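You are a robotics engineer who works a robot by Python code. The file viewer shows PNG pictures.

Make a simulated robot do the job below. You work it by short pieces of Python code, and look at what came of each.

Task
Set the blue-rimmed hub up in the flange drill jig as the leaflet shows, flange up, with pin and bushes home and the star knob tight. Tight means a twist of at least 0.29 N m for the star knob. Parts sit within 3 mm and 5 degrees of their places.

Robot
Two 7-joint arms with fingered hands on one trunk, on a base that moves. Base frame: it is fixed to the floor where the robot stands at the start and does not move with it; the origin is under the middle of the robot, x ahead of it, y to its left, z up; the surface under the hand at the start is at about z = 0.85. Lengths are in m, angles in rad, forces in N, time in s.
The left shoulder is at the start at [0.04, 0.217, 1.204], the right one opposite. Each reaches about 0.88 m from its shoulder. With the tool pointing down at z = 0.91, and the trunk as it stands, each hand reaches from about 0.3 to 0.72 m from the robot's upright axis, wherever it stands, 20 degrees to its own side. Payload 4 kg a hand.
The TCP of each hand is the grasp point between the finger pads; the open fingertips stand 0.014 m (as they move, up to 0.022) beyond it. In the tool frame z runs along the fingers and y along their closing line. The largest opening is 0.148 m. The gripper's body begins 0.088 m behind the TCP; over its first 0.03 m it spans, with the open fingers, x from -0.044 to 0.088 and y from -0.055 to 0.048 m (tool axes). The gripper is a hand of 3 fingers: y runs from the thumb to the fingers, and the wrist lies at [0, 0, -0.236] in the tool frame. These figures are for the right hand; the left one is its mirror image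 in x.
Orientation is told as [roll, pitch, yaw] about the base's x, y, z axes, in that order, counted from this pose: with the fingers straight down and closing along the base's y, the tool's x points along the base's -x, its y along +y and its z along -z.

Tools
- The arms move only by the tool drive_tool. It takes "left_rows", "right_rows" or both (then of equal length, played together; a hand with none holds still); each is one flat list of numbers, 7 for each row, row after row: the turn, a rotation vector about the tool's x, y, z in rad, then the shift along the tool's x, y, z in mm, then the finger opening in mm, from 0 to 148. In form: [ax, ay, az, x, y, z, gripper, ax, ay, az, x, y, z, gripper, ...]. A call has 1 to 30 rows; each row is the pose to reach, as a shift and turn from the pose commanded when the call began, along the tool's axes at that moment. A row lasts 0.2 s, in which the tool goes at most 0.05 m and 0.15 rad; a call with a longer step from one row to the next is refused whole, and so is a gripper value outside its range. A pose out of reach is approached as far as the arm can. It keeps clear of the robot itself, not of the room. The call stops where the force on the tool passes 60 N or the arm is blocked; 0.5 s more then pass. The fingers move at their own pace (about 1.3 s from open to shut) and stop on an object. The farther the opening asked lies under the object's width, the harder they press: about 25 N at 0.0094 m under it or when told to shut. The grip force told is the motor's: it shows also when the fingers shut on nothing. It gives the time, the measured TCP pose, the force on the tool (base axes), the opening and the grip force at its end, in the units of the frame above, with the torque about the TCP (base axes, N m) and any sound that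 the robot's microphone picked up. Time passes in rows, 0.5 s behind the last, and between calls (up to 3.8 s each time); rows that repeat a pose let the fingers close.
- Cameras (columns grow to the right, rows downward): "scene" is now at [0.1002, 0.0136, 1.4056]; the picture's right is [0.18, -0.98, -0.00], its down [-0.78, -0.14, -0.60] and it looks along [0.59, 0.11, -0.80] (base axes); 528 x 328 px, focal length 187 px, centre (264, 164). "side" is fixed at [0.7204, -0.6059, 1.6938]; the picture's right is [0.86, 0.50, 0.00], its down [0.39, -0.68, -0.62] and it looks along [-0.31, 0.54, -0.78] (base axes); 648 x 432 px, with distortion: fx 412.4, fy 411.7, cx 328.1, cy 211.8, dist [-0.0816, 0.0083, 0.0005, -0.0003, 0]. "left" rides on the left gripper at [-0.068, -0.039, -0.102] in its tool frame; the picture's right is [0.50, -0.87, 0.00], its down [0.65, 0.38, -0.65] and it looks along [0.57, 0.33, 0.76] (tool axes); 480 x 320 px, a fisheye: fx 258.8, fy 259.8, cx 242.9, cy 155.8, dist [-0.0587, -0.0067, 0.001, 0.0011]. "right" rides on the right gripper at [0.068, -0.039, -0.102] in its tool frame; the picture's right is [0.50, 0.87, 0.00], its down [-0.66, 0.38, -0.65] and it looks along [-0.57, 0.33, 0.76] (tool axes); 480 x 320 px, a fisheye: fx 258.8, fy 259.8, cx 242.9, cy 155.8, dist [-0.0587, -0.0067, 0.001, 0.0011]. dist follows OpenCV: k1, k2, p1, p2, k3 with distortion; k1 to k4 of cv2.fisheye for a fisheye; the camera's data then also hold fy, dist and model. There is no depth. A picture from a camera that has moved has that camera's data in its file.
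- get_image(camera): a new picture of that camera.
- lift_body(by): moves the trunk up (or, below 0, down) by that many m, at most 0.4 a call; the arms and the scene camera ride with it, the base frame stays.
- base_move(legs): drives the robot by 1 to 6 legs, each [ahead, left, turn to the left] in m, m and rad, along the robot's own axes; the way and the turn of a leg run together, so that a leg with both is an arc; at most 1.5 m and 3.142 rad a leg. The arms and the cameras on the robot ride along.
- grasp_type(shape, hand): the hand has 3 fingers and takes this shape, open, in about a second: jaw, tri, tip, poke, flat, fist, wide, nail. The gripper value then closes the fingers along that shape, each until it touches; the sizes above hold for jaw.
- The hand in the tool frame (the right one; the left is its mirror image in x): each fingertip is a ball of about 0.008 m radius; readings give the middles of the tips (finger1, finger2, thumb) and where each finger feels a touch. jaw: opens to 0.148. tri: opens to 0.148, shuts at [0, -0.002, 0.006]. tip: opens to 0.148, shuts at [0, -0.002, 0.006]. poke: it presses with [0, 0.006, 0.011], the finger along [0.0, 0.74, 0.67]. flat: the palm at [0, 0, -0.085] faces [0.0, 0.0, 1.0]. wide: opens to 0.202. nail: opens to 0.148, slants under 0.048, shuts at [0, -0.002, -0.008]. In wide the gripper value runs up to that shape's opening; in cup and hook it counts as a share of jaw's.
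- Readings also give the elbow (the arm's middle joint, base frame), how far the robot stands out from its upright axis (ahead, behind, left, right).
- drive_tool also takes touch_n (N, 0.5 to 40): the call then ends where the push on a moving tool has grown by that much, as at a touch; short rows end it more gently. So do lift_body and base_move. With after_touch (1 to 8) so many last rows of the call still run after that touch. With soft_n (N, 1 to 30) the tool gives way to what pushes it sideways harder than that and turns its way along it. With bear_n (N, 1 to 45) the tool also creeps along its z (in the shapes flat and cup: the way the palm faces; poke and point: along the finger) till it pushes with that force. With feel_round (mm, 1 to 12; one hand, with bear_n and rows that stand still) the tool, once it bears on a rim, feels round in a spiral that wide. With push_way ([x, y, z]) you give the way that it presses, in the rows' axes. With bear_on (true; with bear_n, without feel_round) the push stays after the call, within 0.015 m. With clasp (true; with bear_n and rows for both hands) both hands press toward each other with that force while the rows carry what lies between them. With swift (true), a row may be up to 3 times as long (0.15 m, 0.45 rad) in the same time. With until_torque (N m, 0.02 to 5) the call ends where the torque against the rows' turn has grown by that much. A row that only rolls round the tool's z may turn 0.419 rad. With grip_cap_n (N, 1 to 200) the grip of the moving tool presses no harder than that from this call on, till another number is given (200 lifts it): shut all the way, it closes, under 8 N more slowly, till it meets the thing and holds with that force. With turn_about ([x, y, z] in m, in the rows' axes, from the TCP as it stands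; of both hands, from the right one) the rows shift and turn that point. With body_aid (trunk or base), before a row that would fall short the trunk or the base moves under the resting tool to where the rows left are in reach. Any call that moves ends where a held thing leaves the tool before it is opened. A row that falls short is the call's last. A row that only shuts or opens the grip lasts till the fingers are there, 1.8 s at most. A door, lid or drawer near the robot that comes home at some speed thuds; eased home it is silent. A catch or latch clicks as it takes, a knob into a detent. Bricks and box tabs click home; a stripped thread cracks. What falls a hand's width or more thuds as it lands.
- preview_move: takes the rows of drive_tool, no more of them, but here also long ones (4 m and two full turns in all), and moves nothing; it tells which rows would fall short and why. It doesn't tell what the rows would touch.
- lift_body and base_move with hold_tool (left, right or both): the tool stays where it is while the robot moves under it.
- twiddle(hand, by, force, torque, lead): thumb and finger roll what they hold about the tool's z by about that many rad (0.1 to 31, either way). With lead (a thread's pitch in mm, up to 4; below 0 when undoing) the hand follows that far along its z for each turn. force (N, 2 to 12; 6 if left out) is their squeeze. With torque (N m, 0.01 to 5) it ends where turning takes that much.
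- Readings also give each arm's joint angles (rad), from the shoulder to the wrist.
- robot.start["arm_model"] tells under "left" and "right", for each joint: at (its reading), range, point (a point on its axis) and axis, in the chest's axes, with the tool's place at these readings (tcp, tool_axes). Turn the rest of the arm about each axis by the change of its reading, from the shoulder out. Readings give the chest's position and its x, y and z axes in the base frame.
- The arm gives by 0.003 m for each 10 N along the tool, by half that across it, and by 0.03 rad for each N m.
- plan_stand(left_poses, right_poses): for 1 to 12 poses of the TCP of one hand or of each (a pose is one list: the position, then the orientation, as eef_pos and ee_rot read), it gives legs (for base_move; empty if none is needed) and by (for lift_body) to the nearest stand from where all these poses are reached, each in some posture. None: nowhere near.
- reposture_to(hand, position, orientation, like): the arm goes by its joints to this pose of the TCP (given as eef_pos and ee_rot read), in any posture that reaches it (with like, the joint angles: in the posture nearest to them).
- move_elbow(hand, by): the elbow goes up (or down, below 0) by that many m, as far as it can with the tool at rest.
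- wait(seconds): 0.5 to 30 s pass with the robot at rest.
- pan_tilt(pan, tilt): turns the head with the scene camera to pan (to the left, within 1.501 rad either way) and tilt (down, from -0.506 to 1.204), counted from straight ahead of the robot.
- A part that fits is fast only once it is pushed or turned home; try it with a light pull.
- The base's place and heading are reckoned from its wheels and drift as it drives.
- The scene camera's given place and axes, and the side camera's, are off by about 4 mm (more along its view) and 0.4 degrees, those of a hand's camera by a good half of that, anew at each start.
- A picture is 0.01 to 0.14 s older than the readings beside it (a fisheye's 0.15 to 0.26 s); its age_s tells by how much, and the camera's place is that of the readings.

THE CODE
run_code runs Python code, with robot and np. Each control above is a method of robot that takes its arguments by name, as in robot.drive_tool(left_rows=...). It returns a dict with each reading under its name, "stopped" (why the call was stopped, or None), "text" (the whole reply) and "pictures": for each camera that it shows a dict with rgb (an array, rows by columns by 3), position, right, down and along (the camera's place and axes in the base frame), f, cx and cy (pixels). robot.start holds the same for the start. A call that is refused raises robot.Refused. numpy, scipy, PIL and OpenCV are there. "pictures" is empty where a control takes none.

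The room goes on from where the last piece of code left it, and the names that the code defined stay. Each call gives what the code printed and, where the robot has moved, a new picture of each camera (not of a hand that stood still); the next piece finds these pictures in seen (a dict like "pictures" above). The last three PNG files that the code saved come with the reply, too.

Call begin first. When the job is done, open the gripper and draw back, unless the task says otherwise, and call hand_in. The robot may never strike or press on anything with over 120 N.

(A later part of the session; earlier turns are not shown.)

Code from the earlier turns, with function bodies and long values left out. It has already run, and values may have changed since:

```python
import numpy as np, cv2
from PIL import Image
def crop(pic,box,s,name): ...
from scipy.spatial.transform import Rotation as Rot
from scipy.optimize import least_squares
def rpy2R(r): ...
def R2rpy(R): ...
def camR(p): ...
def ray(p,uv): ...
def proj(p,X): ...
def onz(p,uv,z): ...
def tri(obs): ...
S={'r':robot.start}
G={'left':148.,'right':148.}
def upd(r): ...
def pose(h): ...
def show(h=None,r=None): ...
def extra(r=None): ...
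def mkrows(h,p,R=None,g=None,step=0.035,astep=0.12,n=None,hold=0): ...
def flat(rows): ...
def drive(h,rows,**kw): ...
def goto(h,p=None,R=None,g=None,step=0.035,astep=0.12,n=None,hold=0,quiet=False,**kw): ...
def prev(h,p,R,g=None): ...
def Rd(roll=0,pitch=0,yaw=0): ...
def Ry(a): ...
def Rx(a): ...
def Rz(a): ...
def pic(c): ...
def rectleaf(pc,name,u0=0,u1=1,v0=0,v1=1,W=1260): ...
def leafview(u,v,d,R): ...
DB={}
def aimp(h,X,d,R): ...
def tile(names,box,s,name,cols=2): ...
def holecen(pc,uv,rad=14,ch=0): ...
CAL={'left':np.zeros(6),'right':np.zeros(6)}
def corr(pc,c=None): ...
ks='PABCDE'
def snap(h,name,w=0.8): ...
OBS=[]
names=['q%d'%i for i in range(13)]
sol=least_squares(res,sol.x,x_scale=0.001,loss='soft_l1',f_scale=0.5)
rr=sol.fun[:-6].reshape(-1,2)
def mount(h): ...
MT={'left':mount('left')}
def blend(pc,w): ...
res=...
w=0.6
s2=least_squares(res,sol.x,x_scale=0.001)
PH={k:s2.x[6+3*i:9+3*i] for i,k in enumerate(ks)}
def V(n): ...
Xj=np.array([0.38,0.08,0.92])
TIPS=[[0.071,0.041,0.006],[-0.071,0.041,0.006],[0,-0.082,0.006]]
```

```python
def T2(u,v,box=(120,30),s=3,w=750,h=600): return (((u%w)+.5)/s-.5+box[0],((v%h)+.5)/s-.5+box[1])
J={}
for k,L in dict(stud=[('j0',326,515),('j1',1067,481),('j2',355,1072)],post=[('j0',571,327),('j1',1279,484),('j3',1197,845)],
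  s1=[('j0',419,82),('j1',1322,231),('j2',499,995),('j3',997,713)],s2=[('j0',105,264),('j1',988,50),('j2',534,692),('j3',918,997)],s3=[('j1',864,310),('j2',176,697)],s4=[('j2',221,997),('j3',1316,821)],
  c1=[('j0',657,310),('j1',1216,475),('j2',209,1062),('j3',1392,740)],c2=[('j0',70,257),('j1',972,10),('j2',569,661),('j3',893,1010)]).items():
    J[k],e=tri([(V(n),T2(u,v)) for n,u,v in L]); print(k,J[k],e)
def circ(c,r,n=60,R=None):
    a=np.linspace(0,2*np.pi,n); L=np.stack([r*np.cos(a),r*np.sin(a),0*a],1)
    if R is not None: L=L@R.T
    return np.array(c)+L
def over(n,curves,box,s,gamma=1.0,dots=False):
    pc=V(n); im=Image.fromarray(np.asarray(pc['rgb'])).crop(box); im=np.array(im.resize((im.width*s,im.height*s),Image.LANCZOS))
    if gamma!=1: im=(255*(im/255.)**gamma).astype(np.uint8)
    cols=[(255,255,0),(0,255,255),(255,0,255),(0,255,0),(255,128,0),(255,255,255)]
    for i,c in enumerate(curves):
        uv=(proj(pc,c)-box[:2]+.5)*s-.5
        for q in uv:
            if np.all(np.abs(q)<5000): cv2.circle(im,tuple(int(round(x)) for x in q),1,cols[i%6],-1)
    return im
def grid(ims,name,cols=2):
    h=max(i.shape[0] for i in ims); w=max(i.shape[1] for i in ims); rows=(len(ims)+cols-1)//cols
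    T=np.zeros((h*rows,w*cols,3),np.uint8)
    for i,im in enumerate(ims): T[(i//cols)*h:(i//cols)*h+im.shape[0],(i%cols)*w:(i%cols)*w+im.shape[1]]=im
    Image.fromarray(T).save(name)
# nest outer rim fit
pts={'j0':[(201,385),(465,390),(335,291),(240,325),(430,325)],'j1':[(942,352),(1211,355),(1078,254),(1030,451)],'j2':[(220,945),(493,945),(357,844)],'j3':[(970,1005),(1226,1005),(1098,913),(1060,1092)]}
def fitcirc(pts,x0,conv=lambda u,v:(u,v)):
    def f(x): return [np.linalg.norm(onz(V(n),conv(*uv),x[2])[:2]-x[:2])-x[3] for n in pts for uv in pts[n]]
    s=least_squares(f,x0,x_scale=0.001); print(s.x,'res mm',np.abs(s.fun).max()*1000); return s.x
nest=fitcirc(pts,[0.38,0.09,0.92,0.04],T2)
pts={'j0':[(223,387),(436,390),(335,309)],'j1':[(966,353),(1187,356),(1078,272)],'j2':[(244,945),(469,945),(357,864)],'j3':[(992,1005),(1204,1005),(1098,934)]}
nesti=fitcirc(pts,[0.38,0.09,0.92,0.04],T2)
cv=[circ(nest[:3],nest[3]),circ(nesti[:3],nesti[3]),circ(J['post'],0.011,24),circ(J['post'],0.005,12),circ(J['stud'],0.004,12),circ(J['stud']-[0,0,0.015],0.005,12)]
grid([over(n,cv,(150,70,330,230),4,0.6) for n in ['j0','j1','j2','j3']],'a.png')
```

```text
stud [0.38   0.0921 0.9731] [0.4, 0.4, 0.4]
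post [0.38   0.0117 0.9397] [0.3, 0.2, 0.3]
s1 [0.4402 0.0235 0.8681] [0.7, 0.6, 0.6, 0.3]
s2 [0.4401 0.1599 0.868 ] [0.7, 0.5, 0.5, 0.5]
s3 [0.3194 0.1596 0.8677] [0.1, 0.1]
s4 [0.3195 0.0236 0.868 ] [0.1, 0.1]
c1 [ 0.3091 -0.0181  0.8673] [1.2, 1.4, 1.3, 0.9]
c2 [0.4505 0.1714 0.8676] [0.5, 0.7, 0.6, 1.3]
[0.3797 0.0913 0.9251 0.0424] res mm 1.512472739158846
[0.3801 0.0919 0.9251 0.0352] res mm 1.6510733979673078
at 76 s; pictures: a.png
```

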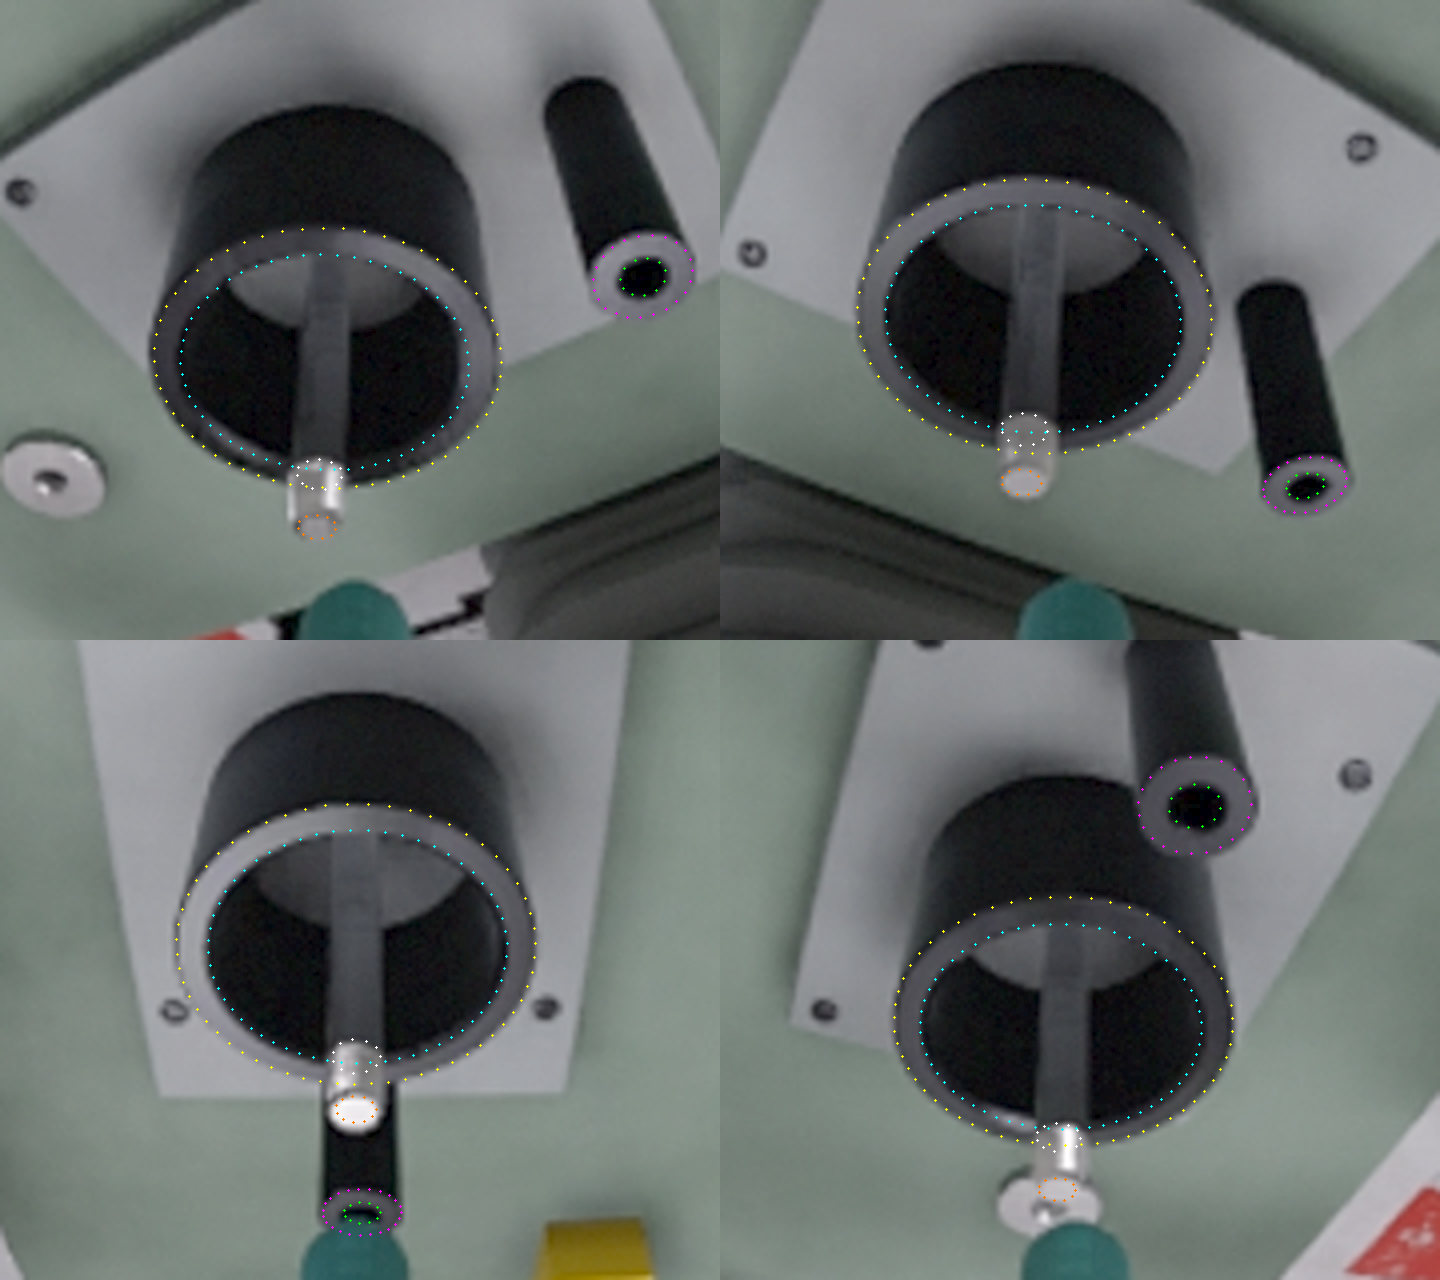

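```python
Xh=np.array([0.62,0.046,0.89])
goto('left',[0.46,0.08,1.04],Rd(yaw=30),quiet=True)
for i,(R,d) in enumerate([(Rd(yaw=90),0.25),(Rd(yaw=150),0.25),(Rd(yaw=210),0.25),(Ry(-18)@Rd(yaw=210),0.28)]):
    p=aimp('left',Xh,d,R); print(p,[p+R@np.array(t) for t in TIPS])
    r=goto('left',p,R,astep=0.14); 
    if r['stopped']: break
    snap('left','h%d'%i)
tile(['h0','h1','h2','h3'],(150,70,330,230),4,'a.png')
```

```text
[0.6635 0.1205 0.978 ] [array([0.6225, 0.0495, 0.972 ]), array([0.6225, 0.1915, 0.972 ]), array([0.7455, 0.1205, 0.972 ])]
left p [0.6652, 0.1197, 0.9784] rpy [-0.002, -0.002, 1.563] F [0.5, 0.0, -0.1] T [0.0, -0.02, 0.0] w 0.1476 gf 0.1 q [1.595, 0.14, -1.571, 0.679, -2.19, 1.934, -0.098]
  | left joints allow a turn about the tool's z of: [2.967, -3.316]
[0.5772 0.1209 0.978 ] [array([0.6182, 0.0499, 0.972 ]), array([0.4952, 0.1209, 0.972 ]), array([0.6182, 0.1919, 0.972 ])]
left p [0.5755, 0.1211, 0.9796] rpy [-0.004, -0.002, 2.621] F [0.2, 0.0, -0.7] T [-0.01, -0.01, 0.03] w 0.1476 gf 0.1 q [1.494, 0.396, -1.377, 1.372, -2.412, 2.128, 1.278]
  | left joints allow a turn about the tool's z of: [4.363, -1.92]
[0.5337 0.0464 0.978 ] [array([0.6157, 0.0464, 0.972 ]), array([ 0.4927, -0.0246,  0.972 ]), array([0.4927, 0.1174, 0.972 ])]
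left p [0.5352, 0.0451, 0.9777] rpy [0.005, 0.0, -2.62] F [-0.2, 0.4, -0.1] T [-0.02, -0.01, -0.02] w 0.1476 gf 0.1 q [1.424, 0.272, -1.288, 1.485, -2.545, 2.243, 2.461]
  | left joints allow a turn about the tool's z of: [5.76, -0.698]
[0.4849 0.0464 0.9626] [array([0.5648, 0.0464, 0.9822]), array([ 0.4478, -0.0246,  0.9442]), array([0.4478, 0.1175, 0.9442])]
left p [0.4851, 0.0462, 0.963] rpy [0.164, 0.272, -2.598] F [0.7, 0.4, 0.7] T [0.0, -0.03, 0.0] w 0.1476 gf 0.1 q [1.356, 0.374, -1.358, 2.002, -2.803, 2.204, 2.843]
  | left joints allow a turn about the tool's z of: [6.283, -0.175]
at 91 s; pictures: scene, left, side, a.png
```

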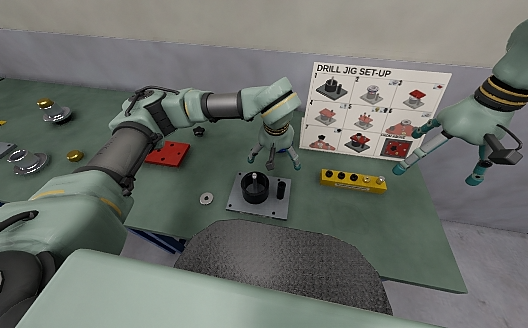

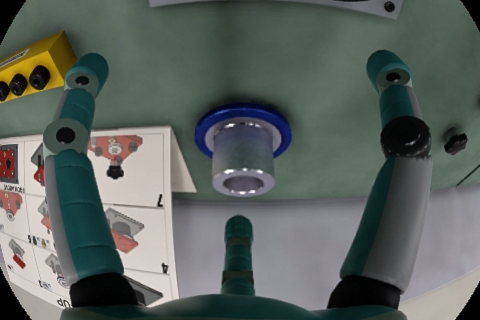

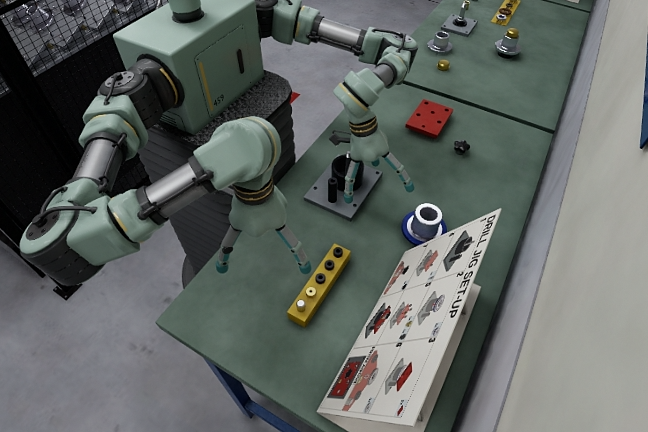

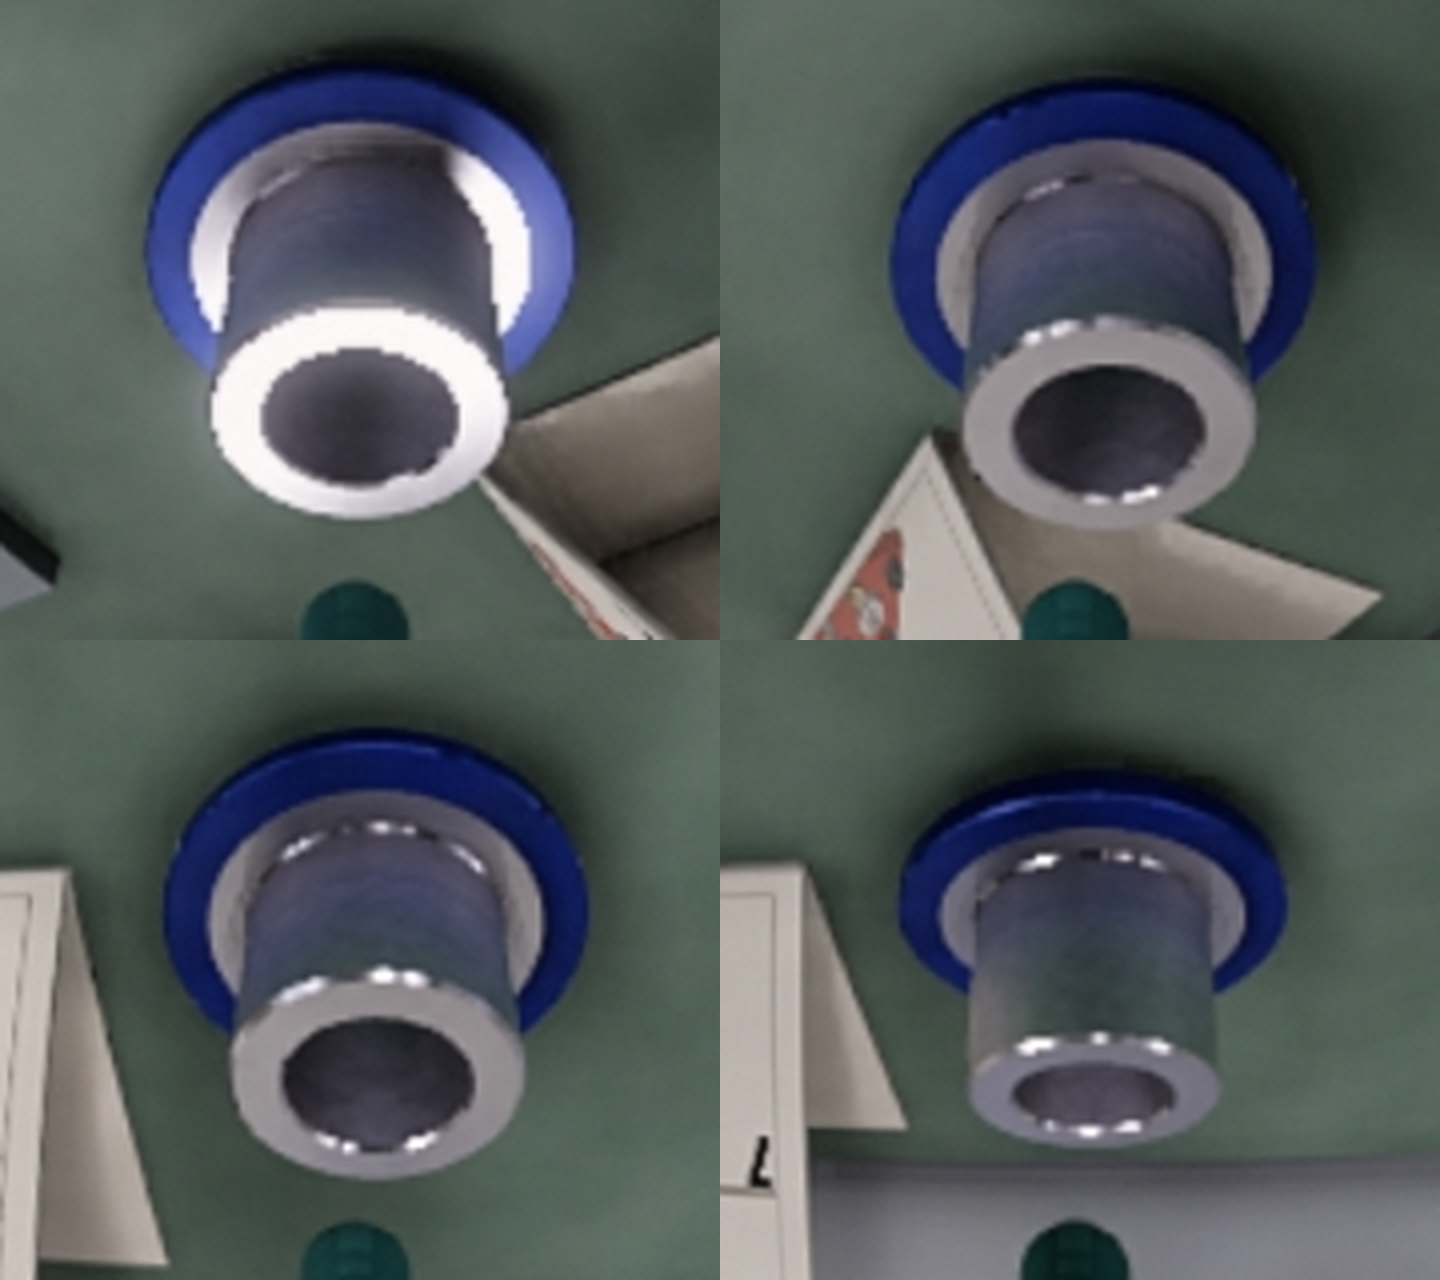

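```python
cv_=lambda u,v:T2(u,v,(150,70),4,720,640)
top=fitcirc({'h0':[(211,410),(508,410),(360,519),(360,304)],'h1':[(963,422),(1256,422),(1110,530),(1110,318)],'h2':[(230,1070),(525,1070),(378,1179),(378,969)],'h3':[(968,1090),(1220,1090),(1094,1148),(1094,1036)]},[0.62,0.046,0.92,0.03],cv_)
bore=fitcirc({'h0':[(261,415),(459,415),(360,346),(360,487)],'h1':[(1012,430),(1206,430),(1110,364),(1110,500)],'h2':[(281,1082),(476,1082),(378,1016),(378,1152)],'h3':[(1010,1096),(1175,1096),(1094,1061),(1094,1133)]},[0.62,0.046,0.92,0.02],cv_)
ring=fitcirc({'h0':[(190,258),(531,258),(360,121)],'h1':[(935,272),(1272,272),(1103,139)],'h2':[(208,922),(545,922),(376,789)],'h3':[(939,915),(1246,915),(1092,827)]},[0.62,0.046,0.87,0.04],cv_)
fl=fitcirc({'h0':[(145,250),(577,250),(360,62)],'h1':[(890,265),(1316,265),(1103,78)],'h2':[(163,915),(589,915),(376,728)],'h3':[(898,908),(1288,908),(1092,770)]},[0.62,0.046,0.86,0.05],cv_)
c=top[:2]
cv=[circ(top[:3],top[3]),circ(bore[:3],bore[3]),circ(ring[:3],ring[3]),circ([*c,ring[2]],0.053),circ([*c,0.856],0.053)]
grid([over(n,cv,(150,70,330,230),4,0.7) for n in ['h0','h1','h2','h3']],'a.png')
goto('left',[0.50,0.10,1.06],Rd(yaw=170))
```

```text
[0.6243 0.0493 0.9229 0.0334] res mm 1.524956125998532
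[0.6248 0.0493 0.923  0.0219] res mm 0.8954754355959306
[0.6246 0.0492 0.8682 0.0445] res mm 0.6090177376019204
[0.6245 0.049  0.8616 0.0578] res mm 1.322482129427989
left p [0.501, 0.099, 1.0608] rpy [-0.002, -0.003, 2.971] F [0.3, -0.4, -1.0] T [-0.01, -0.01, 0.0] w 0.1476 gf 0.1 q [1.662, 0.45, -1.4, 1.677, -2.251, 2.215, 1.857]
  | left joints allow a turn about the tool's z of: [4.887, -1.571]
at 93 s; pictures: scene, left, side, a.png
```

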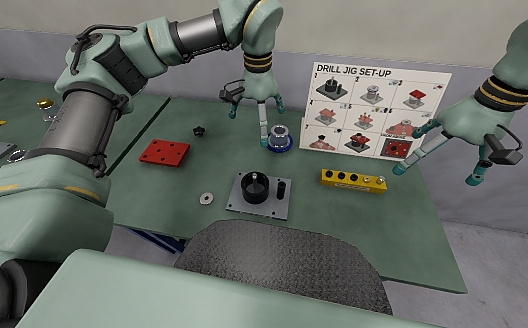

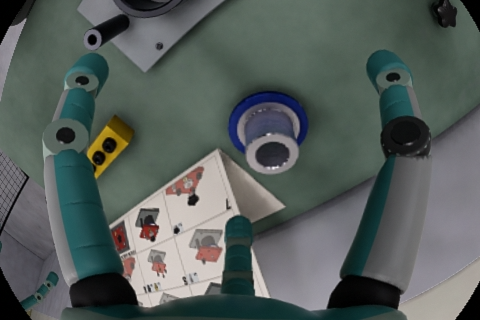

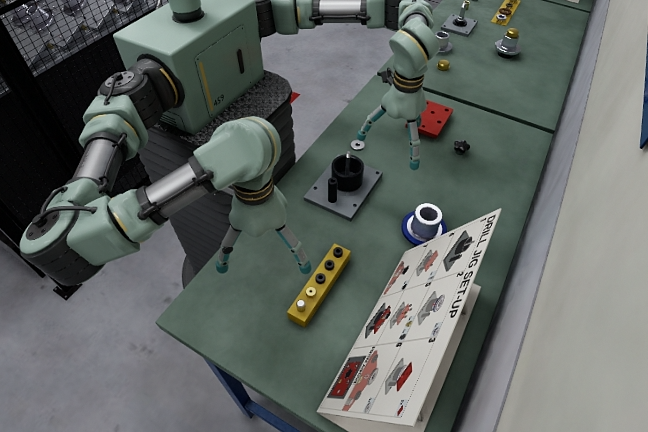

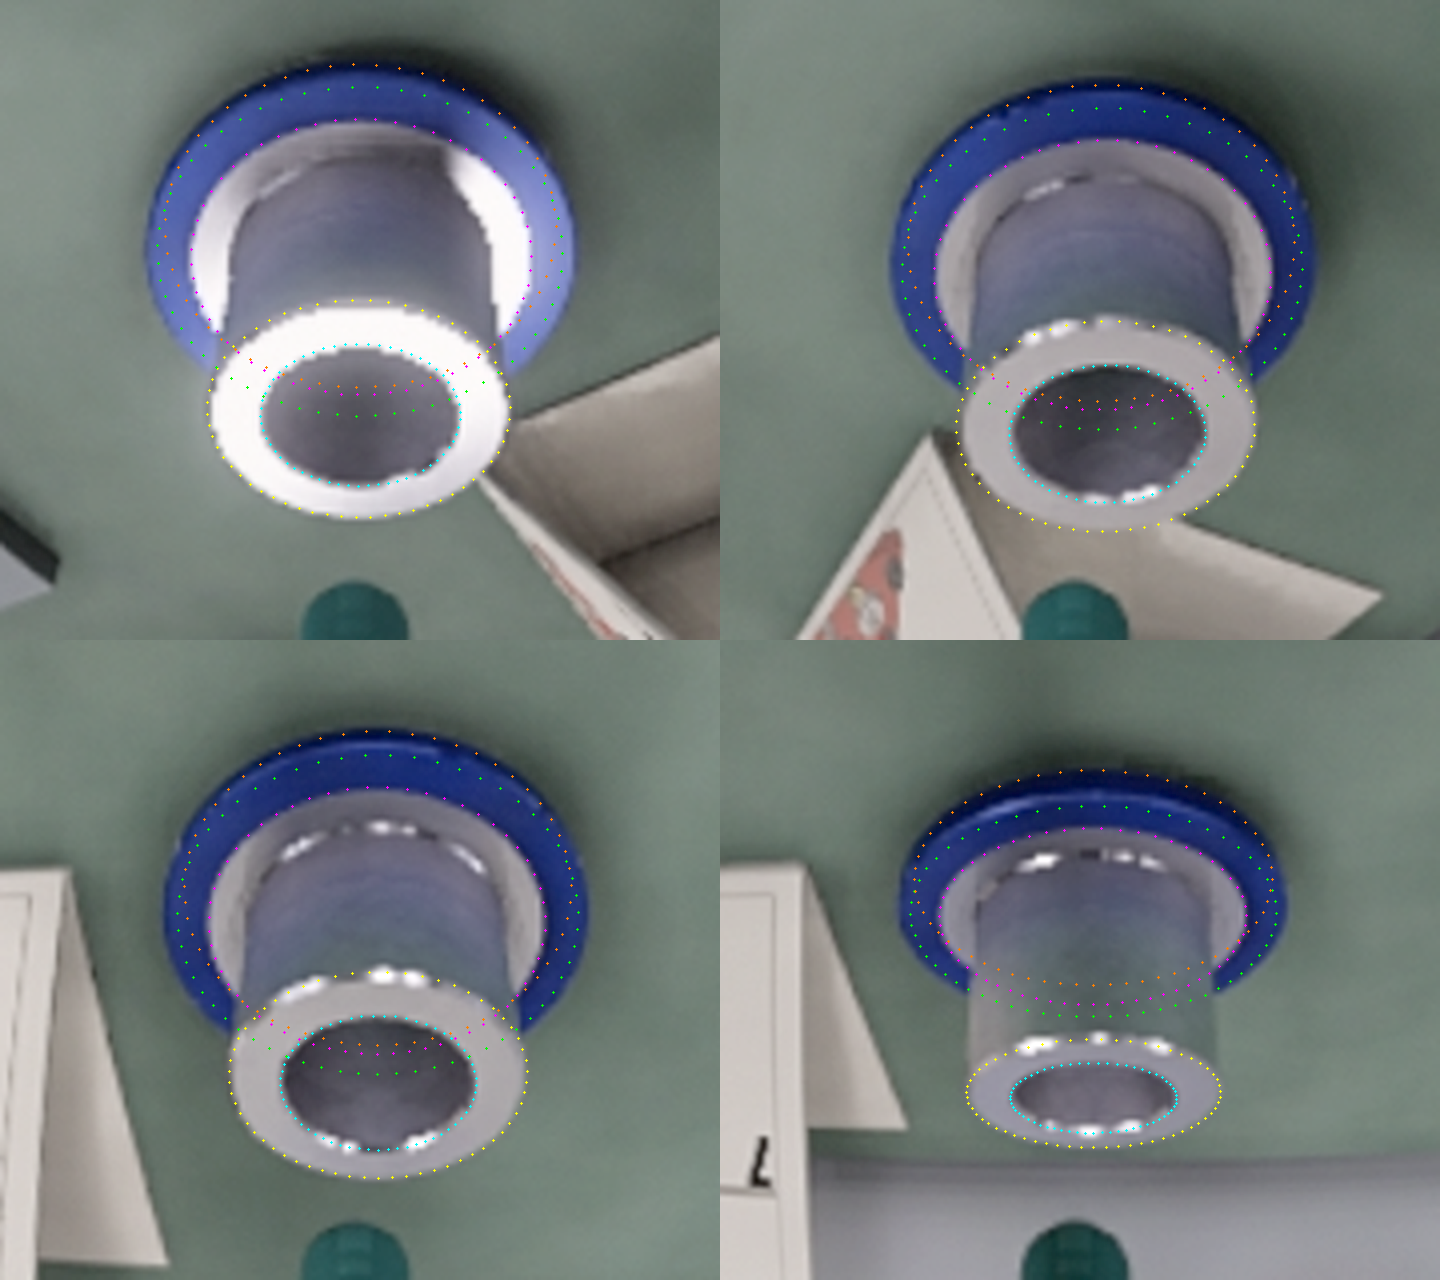

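```python
HUB=np.array([0.6245,0.0492])
goto('left',[0.48,0.36,1.08],Rd(yaw=60))
Xj=np.array([0.38,0.075,0.915])
VW=[(Rd(yaw=0),0.26),(Rd(yaw=-30),0.38),(Rd(yaw=-60),0.26),(Rd(yaw=-120),0.26),(Rd(yaw=-180),0.26),(Rd(yaw=-180),0.36),(Rd(yaw=-90),0.26)]
goto('right',[0.38,-0.05,1.07],Rd(yaw=0),quiet=True)
for i,(R,d) in enumerate(VW):
    p=aimp('right',Xj,d,R); print(p)
    r=goto('right',p,R,astep=0.14); 
    if r['stopped']: break
    snap('right','k%d'%i)
tile(['k%d'%i for i in range(6)],(120,30,370,230),2,'a.png',3)
```

```text
left p [0.479, 0.3648, 1.0779] rpy [-0.002, 0.006, 1.047] F [0.0, 0.2, -0.3] T [-0.01, -0.01, 0.01] w 0.1476 gf 0.1 q [1.977, 1.025, -1.799, 1.709, -2.026, 2.037, -0.532]
  | left joints allow a turn about the tool's z of: [2.443, -4.014]
[0.2998 0.0282 1.0106]
right p [0.301, 0.0294, 1.0083] rpy [0.0, -0.001, -0.002] F [-0.5, -0.3, -0.2] T [0.01, 0.03, -0.02] w 0.1477 gf 0.1 q [1.487, 0.093, -1.337, 2.19, -2.33, 2.267, 2.852]
  | right joints allow a turn about the tool's z of: [0.524, -6.109]
[0.2081 0.0745 1.1018]
right p [0.2411, 0.0602, 1.0723] rpy [-0.002, 0.001, -0.354] F [0.2, -0.7, 0.2] T [-0.01, -0.04, 0.01] w 0.1477 gf 0.1 q [1.443, -0.169, -1.08, 2.204, -2.639, 2.845, 3.04]
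  | right hand out of reach, approached as far as the arm can: row 3 (row 3: joint 6, 7 at its end (1 is at the shoulder); short by 0.011 m and 0.035 rad)
  | right joints allow a turn about the tool's z of: [0.0, -6.283]
[0.2994 0.1211 1.0106]
right p [0.243, 0.061, 1.0713] rpy [-0.004, 0.003, -0.369] F [0.2, 0.5, -0.7] T [0.01, -0.02, 0.0] w 0.1477 gf 0.0 q [1.44, -0.168, -1.086, 2.194, -2.651, 2.848, 3.039]
  | right hand out of reach, approached as far as the arm can: row 1 (row 1: joint 6, 7 at its end (1 is at the shoulder); short by 0.017 m and 0.122 rad)
  | right joints allow a turn about the tool's z of: [0.0, -6.283]
[0.3796 0.1679 1.0106]
right p [0.243, 0.0609, 1.0714] rpy [-0.004, 0.003, -0.369] F [0.1, 0.5, -0.8] T [-0.01, 0.01, 0.01] w 0.1477 gf 0.1 q [1.44, -0.168, -1.086, 2.196, -2.651, 2.848, 3.039]
  | right hand out of reach, approached as far as the arm can: row 1 (row 1: joint 6, 7 at its end (1 is at the shoulder); short by 0.011 m and 0.122 rad)
  | right joints allow a turn about the tool's z of: [0.0, -6.283]
[0.4602 0.1218 1.0106]
right p [0.2477, 0.0624, 1.0708] rpy [0.003, 0.007, -0.385] F [0.1, -0.1, -0.4] T [0.0, -0.01, 0.02] w 0.1477 gf 0.1 q [1.435, -0.161, -1.082, 2.189, -2.66, 2.845, 3.04]
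  | right hand out of reach, approached as far as the arm can: row 1 (row 1: joint 6, 7 at its end (1 is at the shoulder); short by 0.009 m and 0.122 rad)
  | right joints allow a turn about the tool's z of: [0.0, -6.283]
[0.5172 0.1548 1.0866]
right p [0.2515, 0.0642, 1.0709] rpy [-0.001, 0.007, -0.399] F [-0.5, 0.7, 0.4] T [0.05, 0.01, -0.02] w 0.1477 gf 0.0 q [1.436, -0.157, -1.086, 2.176, -2.663, 2.843, 3.039]
  | right hand out of reach, approached as far as the arm can: row 1 (row 1: joint 6, 7 at its end (1 is at the shoulder); short by 0.011 m and 0.122 rad)
  | right joints allow a turn about the tool's z of: [0.0, -6.283]
[0.3332 0.1552 1.0106]
right p [0.2538, 0.0655, 1.0696] rpy [-0.004, 0.009, -0.411] F [1.1, 0.3, -0.2] T [-0.01, -0.02, 0.03] w 0.1477 gf 0.1 q [1.433, -0.155, -1.089, 2.168, -2.669, 2.841, 3.04]
  | right hand out of reach, approached as far as the arm can: row 1 (row 1: joint 6, 7 at its end (1 is at the shoulder); short by 0.013 m and 0.122 rad)
  | right joints allow a turn about the tool's z of: [0.0, -6.283]
at 112 s; pictures: scene, right, left, side, a.png
```

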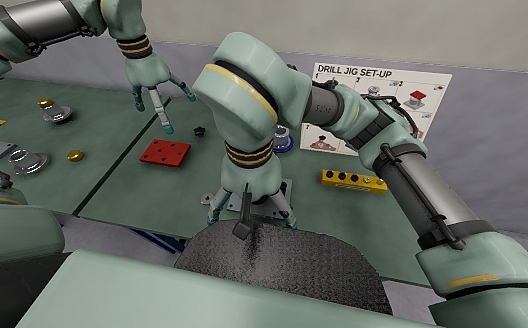

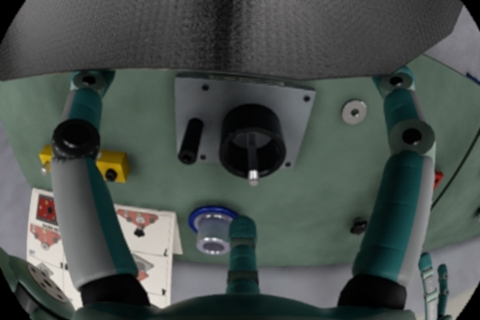

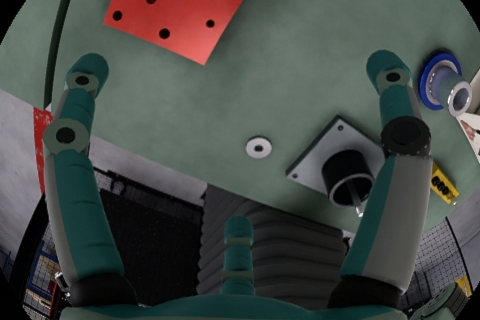

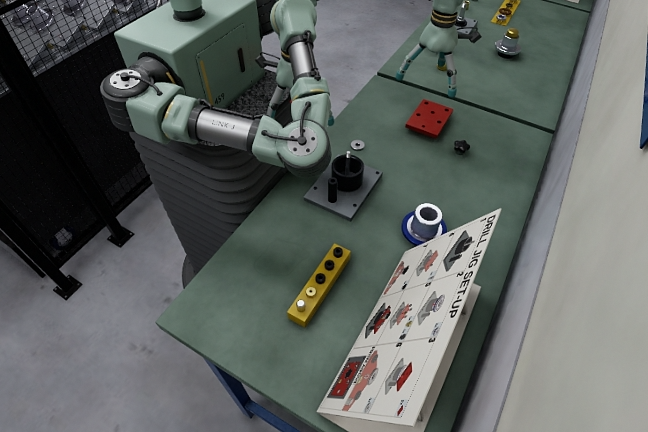

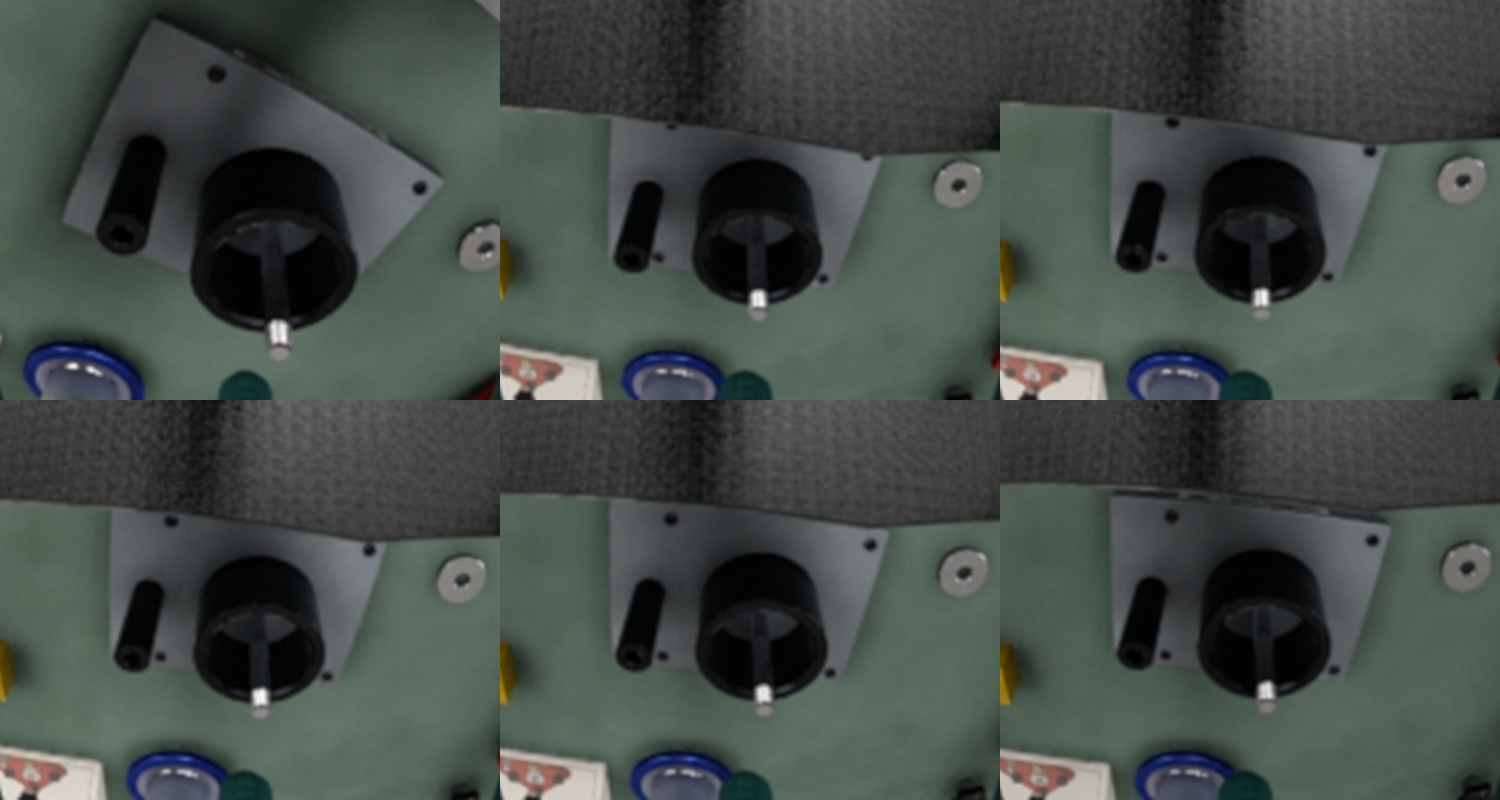

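```python
class Halt(Exception): pass
def go(h,p=None,R=None,g=None,**kw):
    kw.setdefault('astep',0.14); q=kw.pop('quiet',True)
    r=goto(h,p,R,g,quiet=True,**kw)
    if r['stopped'] or 'out of reach' in r['text']:
        show(h); extra(); raise Halt('move did not finish')
    if not q: show(h); extra()
    return r
go('right',[0.34,0.02,1.09],Rd(yaw=20),quiet=False)
for n in ['k1','k2','k3','k4','k5']: DB.pop(n)
VW=[(Rd(yaw=60),0.26),(Rd(yaw=60),0.38),(Rd(yaw=120),0.36),(Rd(yaw=120),0.26),(Rd(yaw=180),0.26),(Rd(yaw=240),0.26)]
for i,(R,d) in enumerate(VW):
    p=aimp('right',Xj,d,R); go('right',p,R); show('right')
    snap('right','k%d'%(i+7))
tile(['k%d'%i for i in range(7,13)],(120,30,370,230),2,'a.png',3)
```

```text
right p [0.3398, 0.019, 1.0909] rpy [-0.001, 0.003, 0.347] F [1.3, -0.1, -0.2] T [-0.03, -0.01, 0.03] w 0.1477 gf 0.0 q [1.62, 0.127, -1.189, 2.039, -2.278, 2.429, 2.25]
  | right joints allow a turn about the tool's z of: [1.047, -5.411]
right p [0.3797, -0.0175, 1.0095] rpy [-0.001, 0.001, 1.052] F [-0.3, -0.3, 0.0] T [-0.01, -0.01, 0.01] w 0.1477 gf 0.1 q [1.557, 0.291, -1.408, 2.058, -2.248, 2.129, 1.555]
right p [0.3793, -0.0968, 1.103] rpy [0.003, -0.006, 1.048] F [-0.3, -1.0, 0.1] T [0.04, -0.01, -0.02] w 0.1477 gf 0.1 q [1.751, 0.51, -1.304, 2.103, -2.053, 2.232, 1.375]
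right p [0.5181, -0.0039, 1.0873] rpy [-0.002, 0.003, 2.095] F [-0.7, -0.6, 0.2] T [0.0, -0.01, -0.02] w 0.1477 gf 0.0 q [1.841, 0.194, -1.602, 1.422, -1.977, 1.995, 0.045]
right p [0.4596, 0.0272, 1.0087] rpy [0.004, -0.006, 2.094] F [-0.3, -0.4, 0.1] T [-0.01, 0.02, -0.02] w 0.1477 gf 0.0 q [1.662, 0.173, -1.569, 1.667, -2.098, 1.918, 0.353]
right p [0.4612, 0.1229, 1.0114] rpy [0.0, -0.003, -3.141] F [-0.6, 0.3, 0.6] T [0.02, 0.02, 0.01] w 0.1477 gf 0.0 q [1.745, -0.098, -1.677, 1.379, -1.936, 1.789, -0.67]
right p [0.3799, 0.1704, 1.0091] rpy [0.006, -0.002, -2.093] F [0.1, 0.2, -0.9] T [-0.01, -0.03, -0.01] w 0.1477 gf 0.0 q [1.82, -0.215, -1.688, 1.524, -1.845, 1.705, -1.433]
at 129 s; pictures: scene, right, side, a.png
```

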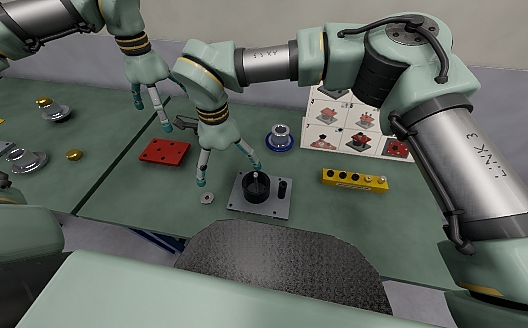

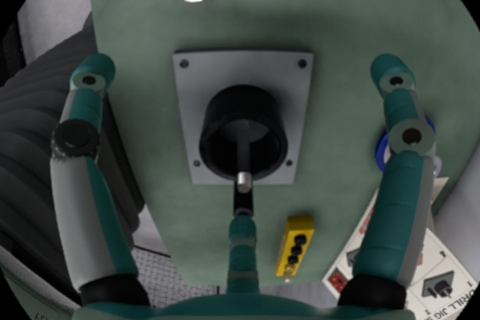

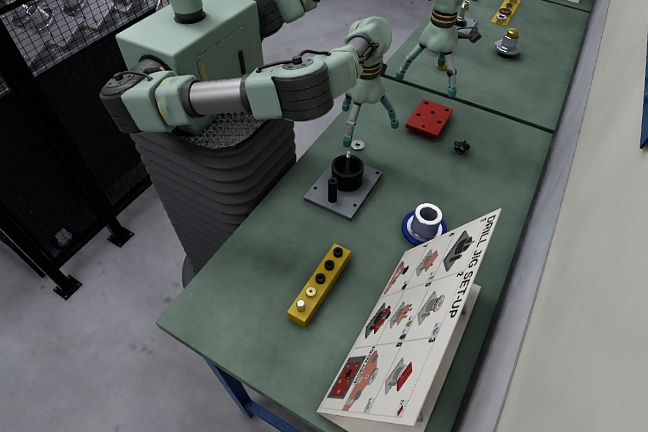

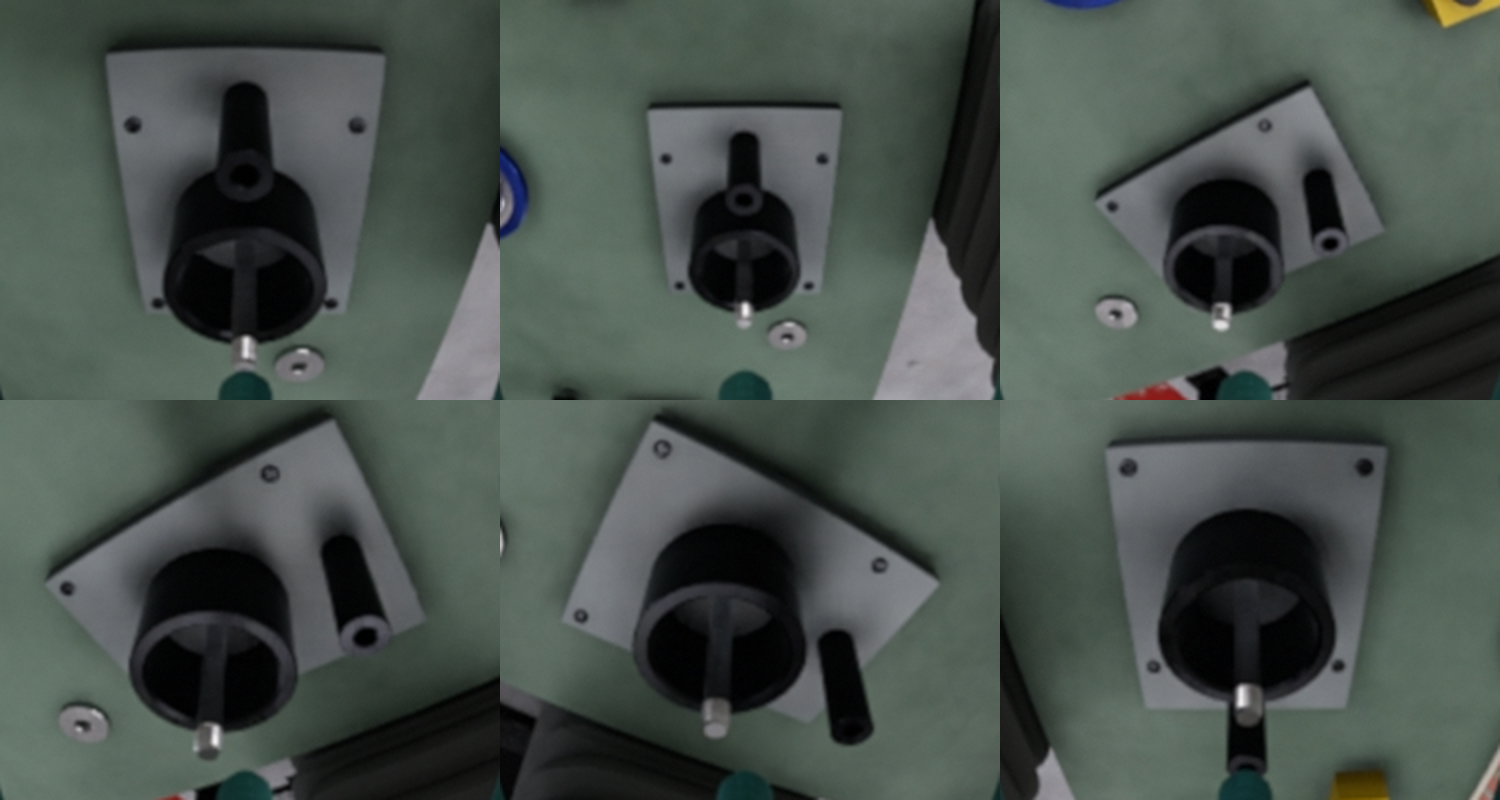

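```python
MT['right']=mount('right'); print(MT['right'])
c2=lambda u,v:T2(u,v,(120,30),2,500,400)
OR={'k0':dict(s4=(216.5,73.5),s3=(419.5,187.5),post=(121.5,233),stud=(280,352.5)),
'k7':dict(s1=(133,124.5),s4=(357,125),s2=(157.5,303),s3=(331,303),post=(244.5,175),stud=(244.5,366)),
'k8':dict(s1=(665.5,158.5),s4=(822,159),s2=(679,285.5),s3=(808.5,285.5),post=(744,199.5),stud=(744,323)),
'k9':dict(s1=(1265,125),s2=(1112,206),post=(1330,242),stud=(1220.5,325)),
'k10':dict(s1=(269.5,473.5),s2=(67,588),post=(365,635),stud=(207,752)),
'k11':dict(s1=(879.5,565),s2=(662,448),s3=(580.5,616),post=(851,730),stud=(715,730.5)),
'k12':dict(s1=(1338,665.5),s2=(1365,467),s3=(1128.5,467),s4=(1153.5,666),stud=(1248,717))}
kk=['s1','s2','s3','s4','post','stud']
Bk={n:blend(DB[n],0.6) for n in OR}
def resr(x,free):
    c=x[:6]; r=[]
    for n in OR:
        q=corr(Bk[n],c)
        for k,uv in OR[n].items(): r+=list(proj(q,J[k]+x[6:9])[0]-c2(*uv))
    return np.r_[r,c[:3]/0.003,c[3:]/0.004,x[6:9]/free]
for free in [1e-5,0.01]:
    s3=least_squares(resr,np.zeros(9),x_scale=0.001,args=(free,)); print(np.sqrt(np.mean(s3.fun**2)),s3.x)
s3=least_squares(resr,np.zeros(9),x_scale=0.001,args=(0.001,)); CAL['right']=s3.x[:6].copy(); print(s3.x)
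for k in kk: print(k,J[k],tri([(V(n),c2(*OR[n][k])) for n in OR if k in OR[n]]))
print('washer',tri([(V(n),c2(*uv)) for n,uv in [('k7',(299,366)),('k8',(787,336)),('k9',(1116,313)),('k10',(83,724))]]))
```

```text
(array([ 0.0678, -0.0393, -0.1011]), array([[ 0.4991, -0.6559, -0.5663],
       [ 0.8666,  0.3777,  0.3262],
       [-0.0001, -0.6536,  0.7569]]))
0.6913157128506513 [-0.001   0.0019 -0.0038  0.0039  0.0071 -0.0017  0.      0.     -0.    ]
0.5118506752203477 [-0.0009 -0.0007 -0.0009  0.0038  0.0058 -0.0013  0.0006  0.0006 -0.0041]
[-0.0009  0.0015 -0.0035  0.0035  0.0059 -0.0013  0.0006  0.0006 -0.0004]
s1 [0.4402 0.0235 0.8681] (array([0.4408, 0.0244, 0.8678]), [0.3, 0.3, 0.7, 0.3, 1.4, 1.1])
s2 [0.4401 0.1599 0.868 ] (array([0.4409, 0.1605, 0.8678]), [0.3, 0.5, 1.0, 0.2, 1.2, 0.8])
s3 [0.3194 0.1596 0.8677] (array([0.3203, 0.1604, 0.8673]), [0.2, 0.0, 0.5, 1.0, 0.8])
s4 [0.3195 0.0236 0.868 ] (array([0.3204, 0.0248, 0.867 ]), [0.5, 0.4, 0.7, 0.5])
post [0.38   0.0117 0.9397] (array([0.3805, 0.0124, 0.9396]), [0.9, 0.2, 0.6, 0.8, 0.5, 0.6])
stud [0.38   0.0921 0.9731] (array([0.3804, 0.0927, 0.9726]), [0.5, 0.4, 0.3, 1.4, 0.8, 1.5, 0.6])
washer (array([0.3352, 0.2464, 0.8569]), [0.2, 0.6, 0.8, 0.3])
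at 129 s; pictures: none, as the robot has not moved
```

```python
go('right',[0.42,0.03,1.08],Rd(yaw=150)); go('right',[0.44,-0.15,1.12],Rd(yaw=60),quiet=False)
RhR=Rx(90)@Rd(yaw=60); RhL=Rx(-90)@Rd(yaw=120)
prev('right',[0.45,-0.12,1.16],RhR); prev('right',[0.45,0.06,1.16],RhR)
go('left',[0.52,0.22,1.08],Rd(yaw=120),quiet=False)
prev('left',[0.6245,0.0492,0.891],Rd(yaw=120)); prev('left',[0.45,0.09,1.16],RhL)
```

```text
right p [0.4419, -0.1516, 1.1211] rpy [-0.001, 0.002, 1.051] F [-0.8, 0.1, 0.6] T [-0.03, 0.02, -0.02] w 0.1477 gf 0.0 q [1.852, 0.625, -1.443, 1.89, -2.046, 2.211, 1.047]
  | right joints allow a turn about the tool's z of: [2.269, -4.014]
every row is in reach
right fingertips at the last pose, as now bent (base frame): [[0.378, -0.114, 1.119], [0.45, -0.114, 1.242], [0.52, -0.114, 1.119]]
every row is in reach
right fingertips at the last pose, as now bent (base frame): [[0.378, 0.066, 1.12], [0.45, 0.066, 1.242], [0.52, 0.066, 1.119]]
left p [0.5181, 0.2181, 1.0809] rpy [-0.005, -0.003, 2.094] F [0.0, -0.3, 0.7] T [0.02, -0.02, -0.02] w 0.1476 gf 0.0 q [1.817, 0.693, -1.58, 1.648, -2.098, 2.103, 0.77]
  | left joints allow a turn about the tool's z of: [3.84, -2.618]
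every row is in reach
left fingertips at the last pose, as now bent (base frame): [[0.554, 0.091, 0.885], [0.624, -0.033, 0.885], [0.696, 0.09, 0.885]]
every row is in reach
left fingertips at the last pose, as now bent (base frame): [[0.379, 0.085, 1.119], [0.45, 0.085, 1.242], [0.521, 0.085, 1.119]]
at 137 s; pictures: scene, right, left, side
```

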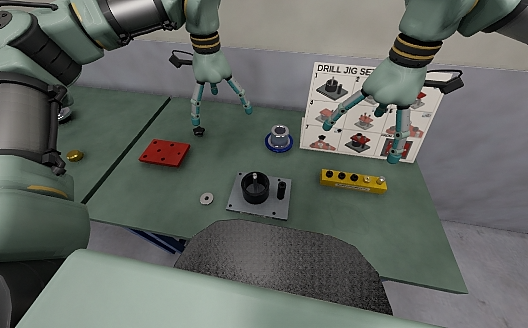

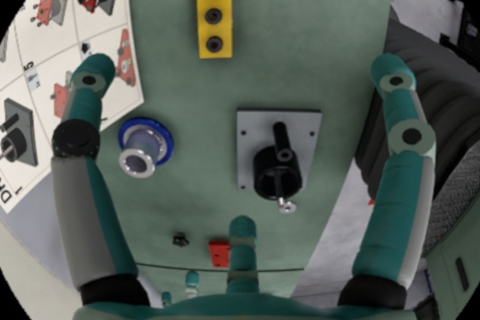

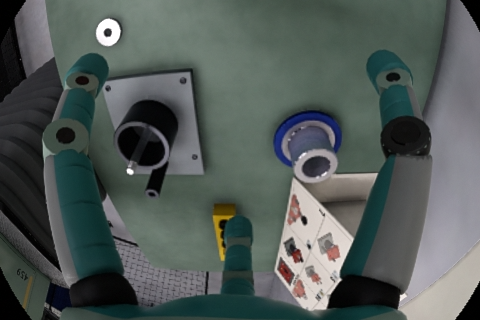

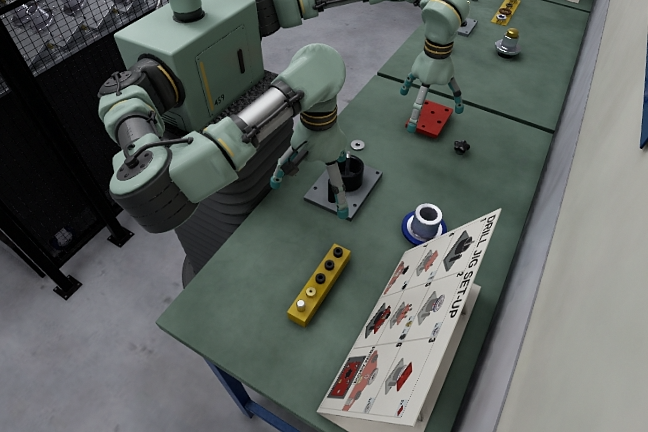

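```python
def shape(h,s):
    r=upd(robot.grasp_type(shape=s,hand=h)); G[h]=148.; return r
shape('left','tri'); shape('right','tri')
go('right',[0.45,-0.12,1.16],RhR,quiet=False)
go('left',[0.60,0.08,1.0],Rd(yaw=120),g=66,hold=3); print(S['r']['left_fingertips'],S['r']['left_width'])
go('left',[*HUB,0.96],Rd(yaw=120),g=92,hold=3,quiet=False); print(S['r']['left_fingertips'])
snap('left','t0')
grid([over('t0',[circ([*HUB,0.923],0.033),circ([*HUB,0.868],0.0575)],(90,30,390,280),3)],'a.png',1)
```

```text
right p [0.451, -0.1214, 1.159] rpy [1.579, -1.043, -0.008] F [0.2, -0.4, -0.3] T [-0.01, 0.03, -0.01] w 0.1477 gf 0.1 q [0.73, 0.838, -0.445, 1.894, -1.108, 1.215, 0.808]
  | right joints allow a turn about the tool's z of: [3.491, -3.84]
[[-0.0353, 0.0193, 0.0046], [0.0359, 0.0197, 0.0058], [-0.0002, -0.0413, 0.0069]] 0.0653
left p [0.6271, 0.0463, 0.9592] rpy [0.001, 0.002, 2.093] F [0.5, 0.7, 0.7] T [0.01, 0.0, -0.03] w 0.0917 gf 0.0 q [1.576, 0.113, -1.606, 0.916, -2.142, 1.871, 0.728]
  | left_mean force: [0.5, -0.3, -0.09]
  | right_mean force: [0.06, 0.22, 0.08]
  | left joints allow a turn about the tool's z of: [3.665, -2.443]
[[-0.0463, 0.0268, 0.0064], [0.0466, 0.0267, 0.0058], [0.0008, -0.0538, 0.0058]]
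at 147 s; pictures: scene, right, left, side, a.png
```

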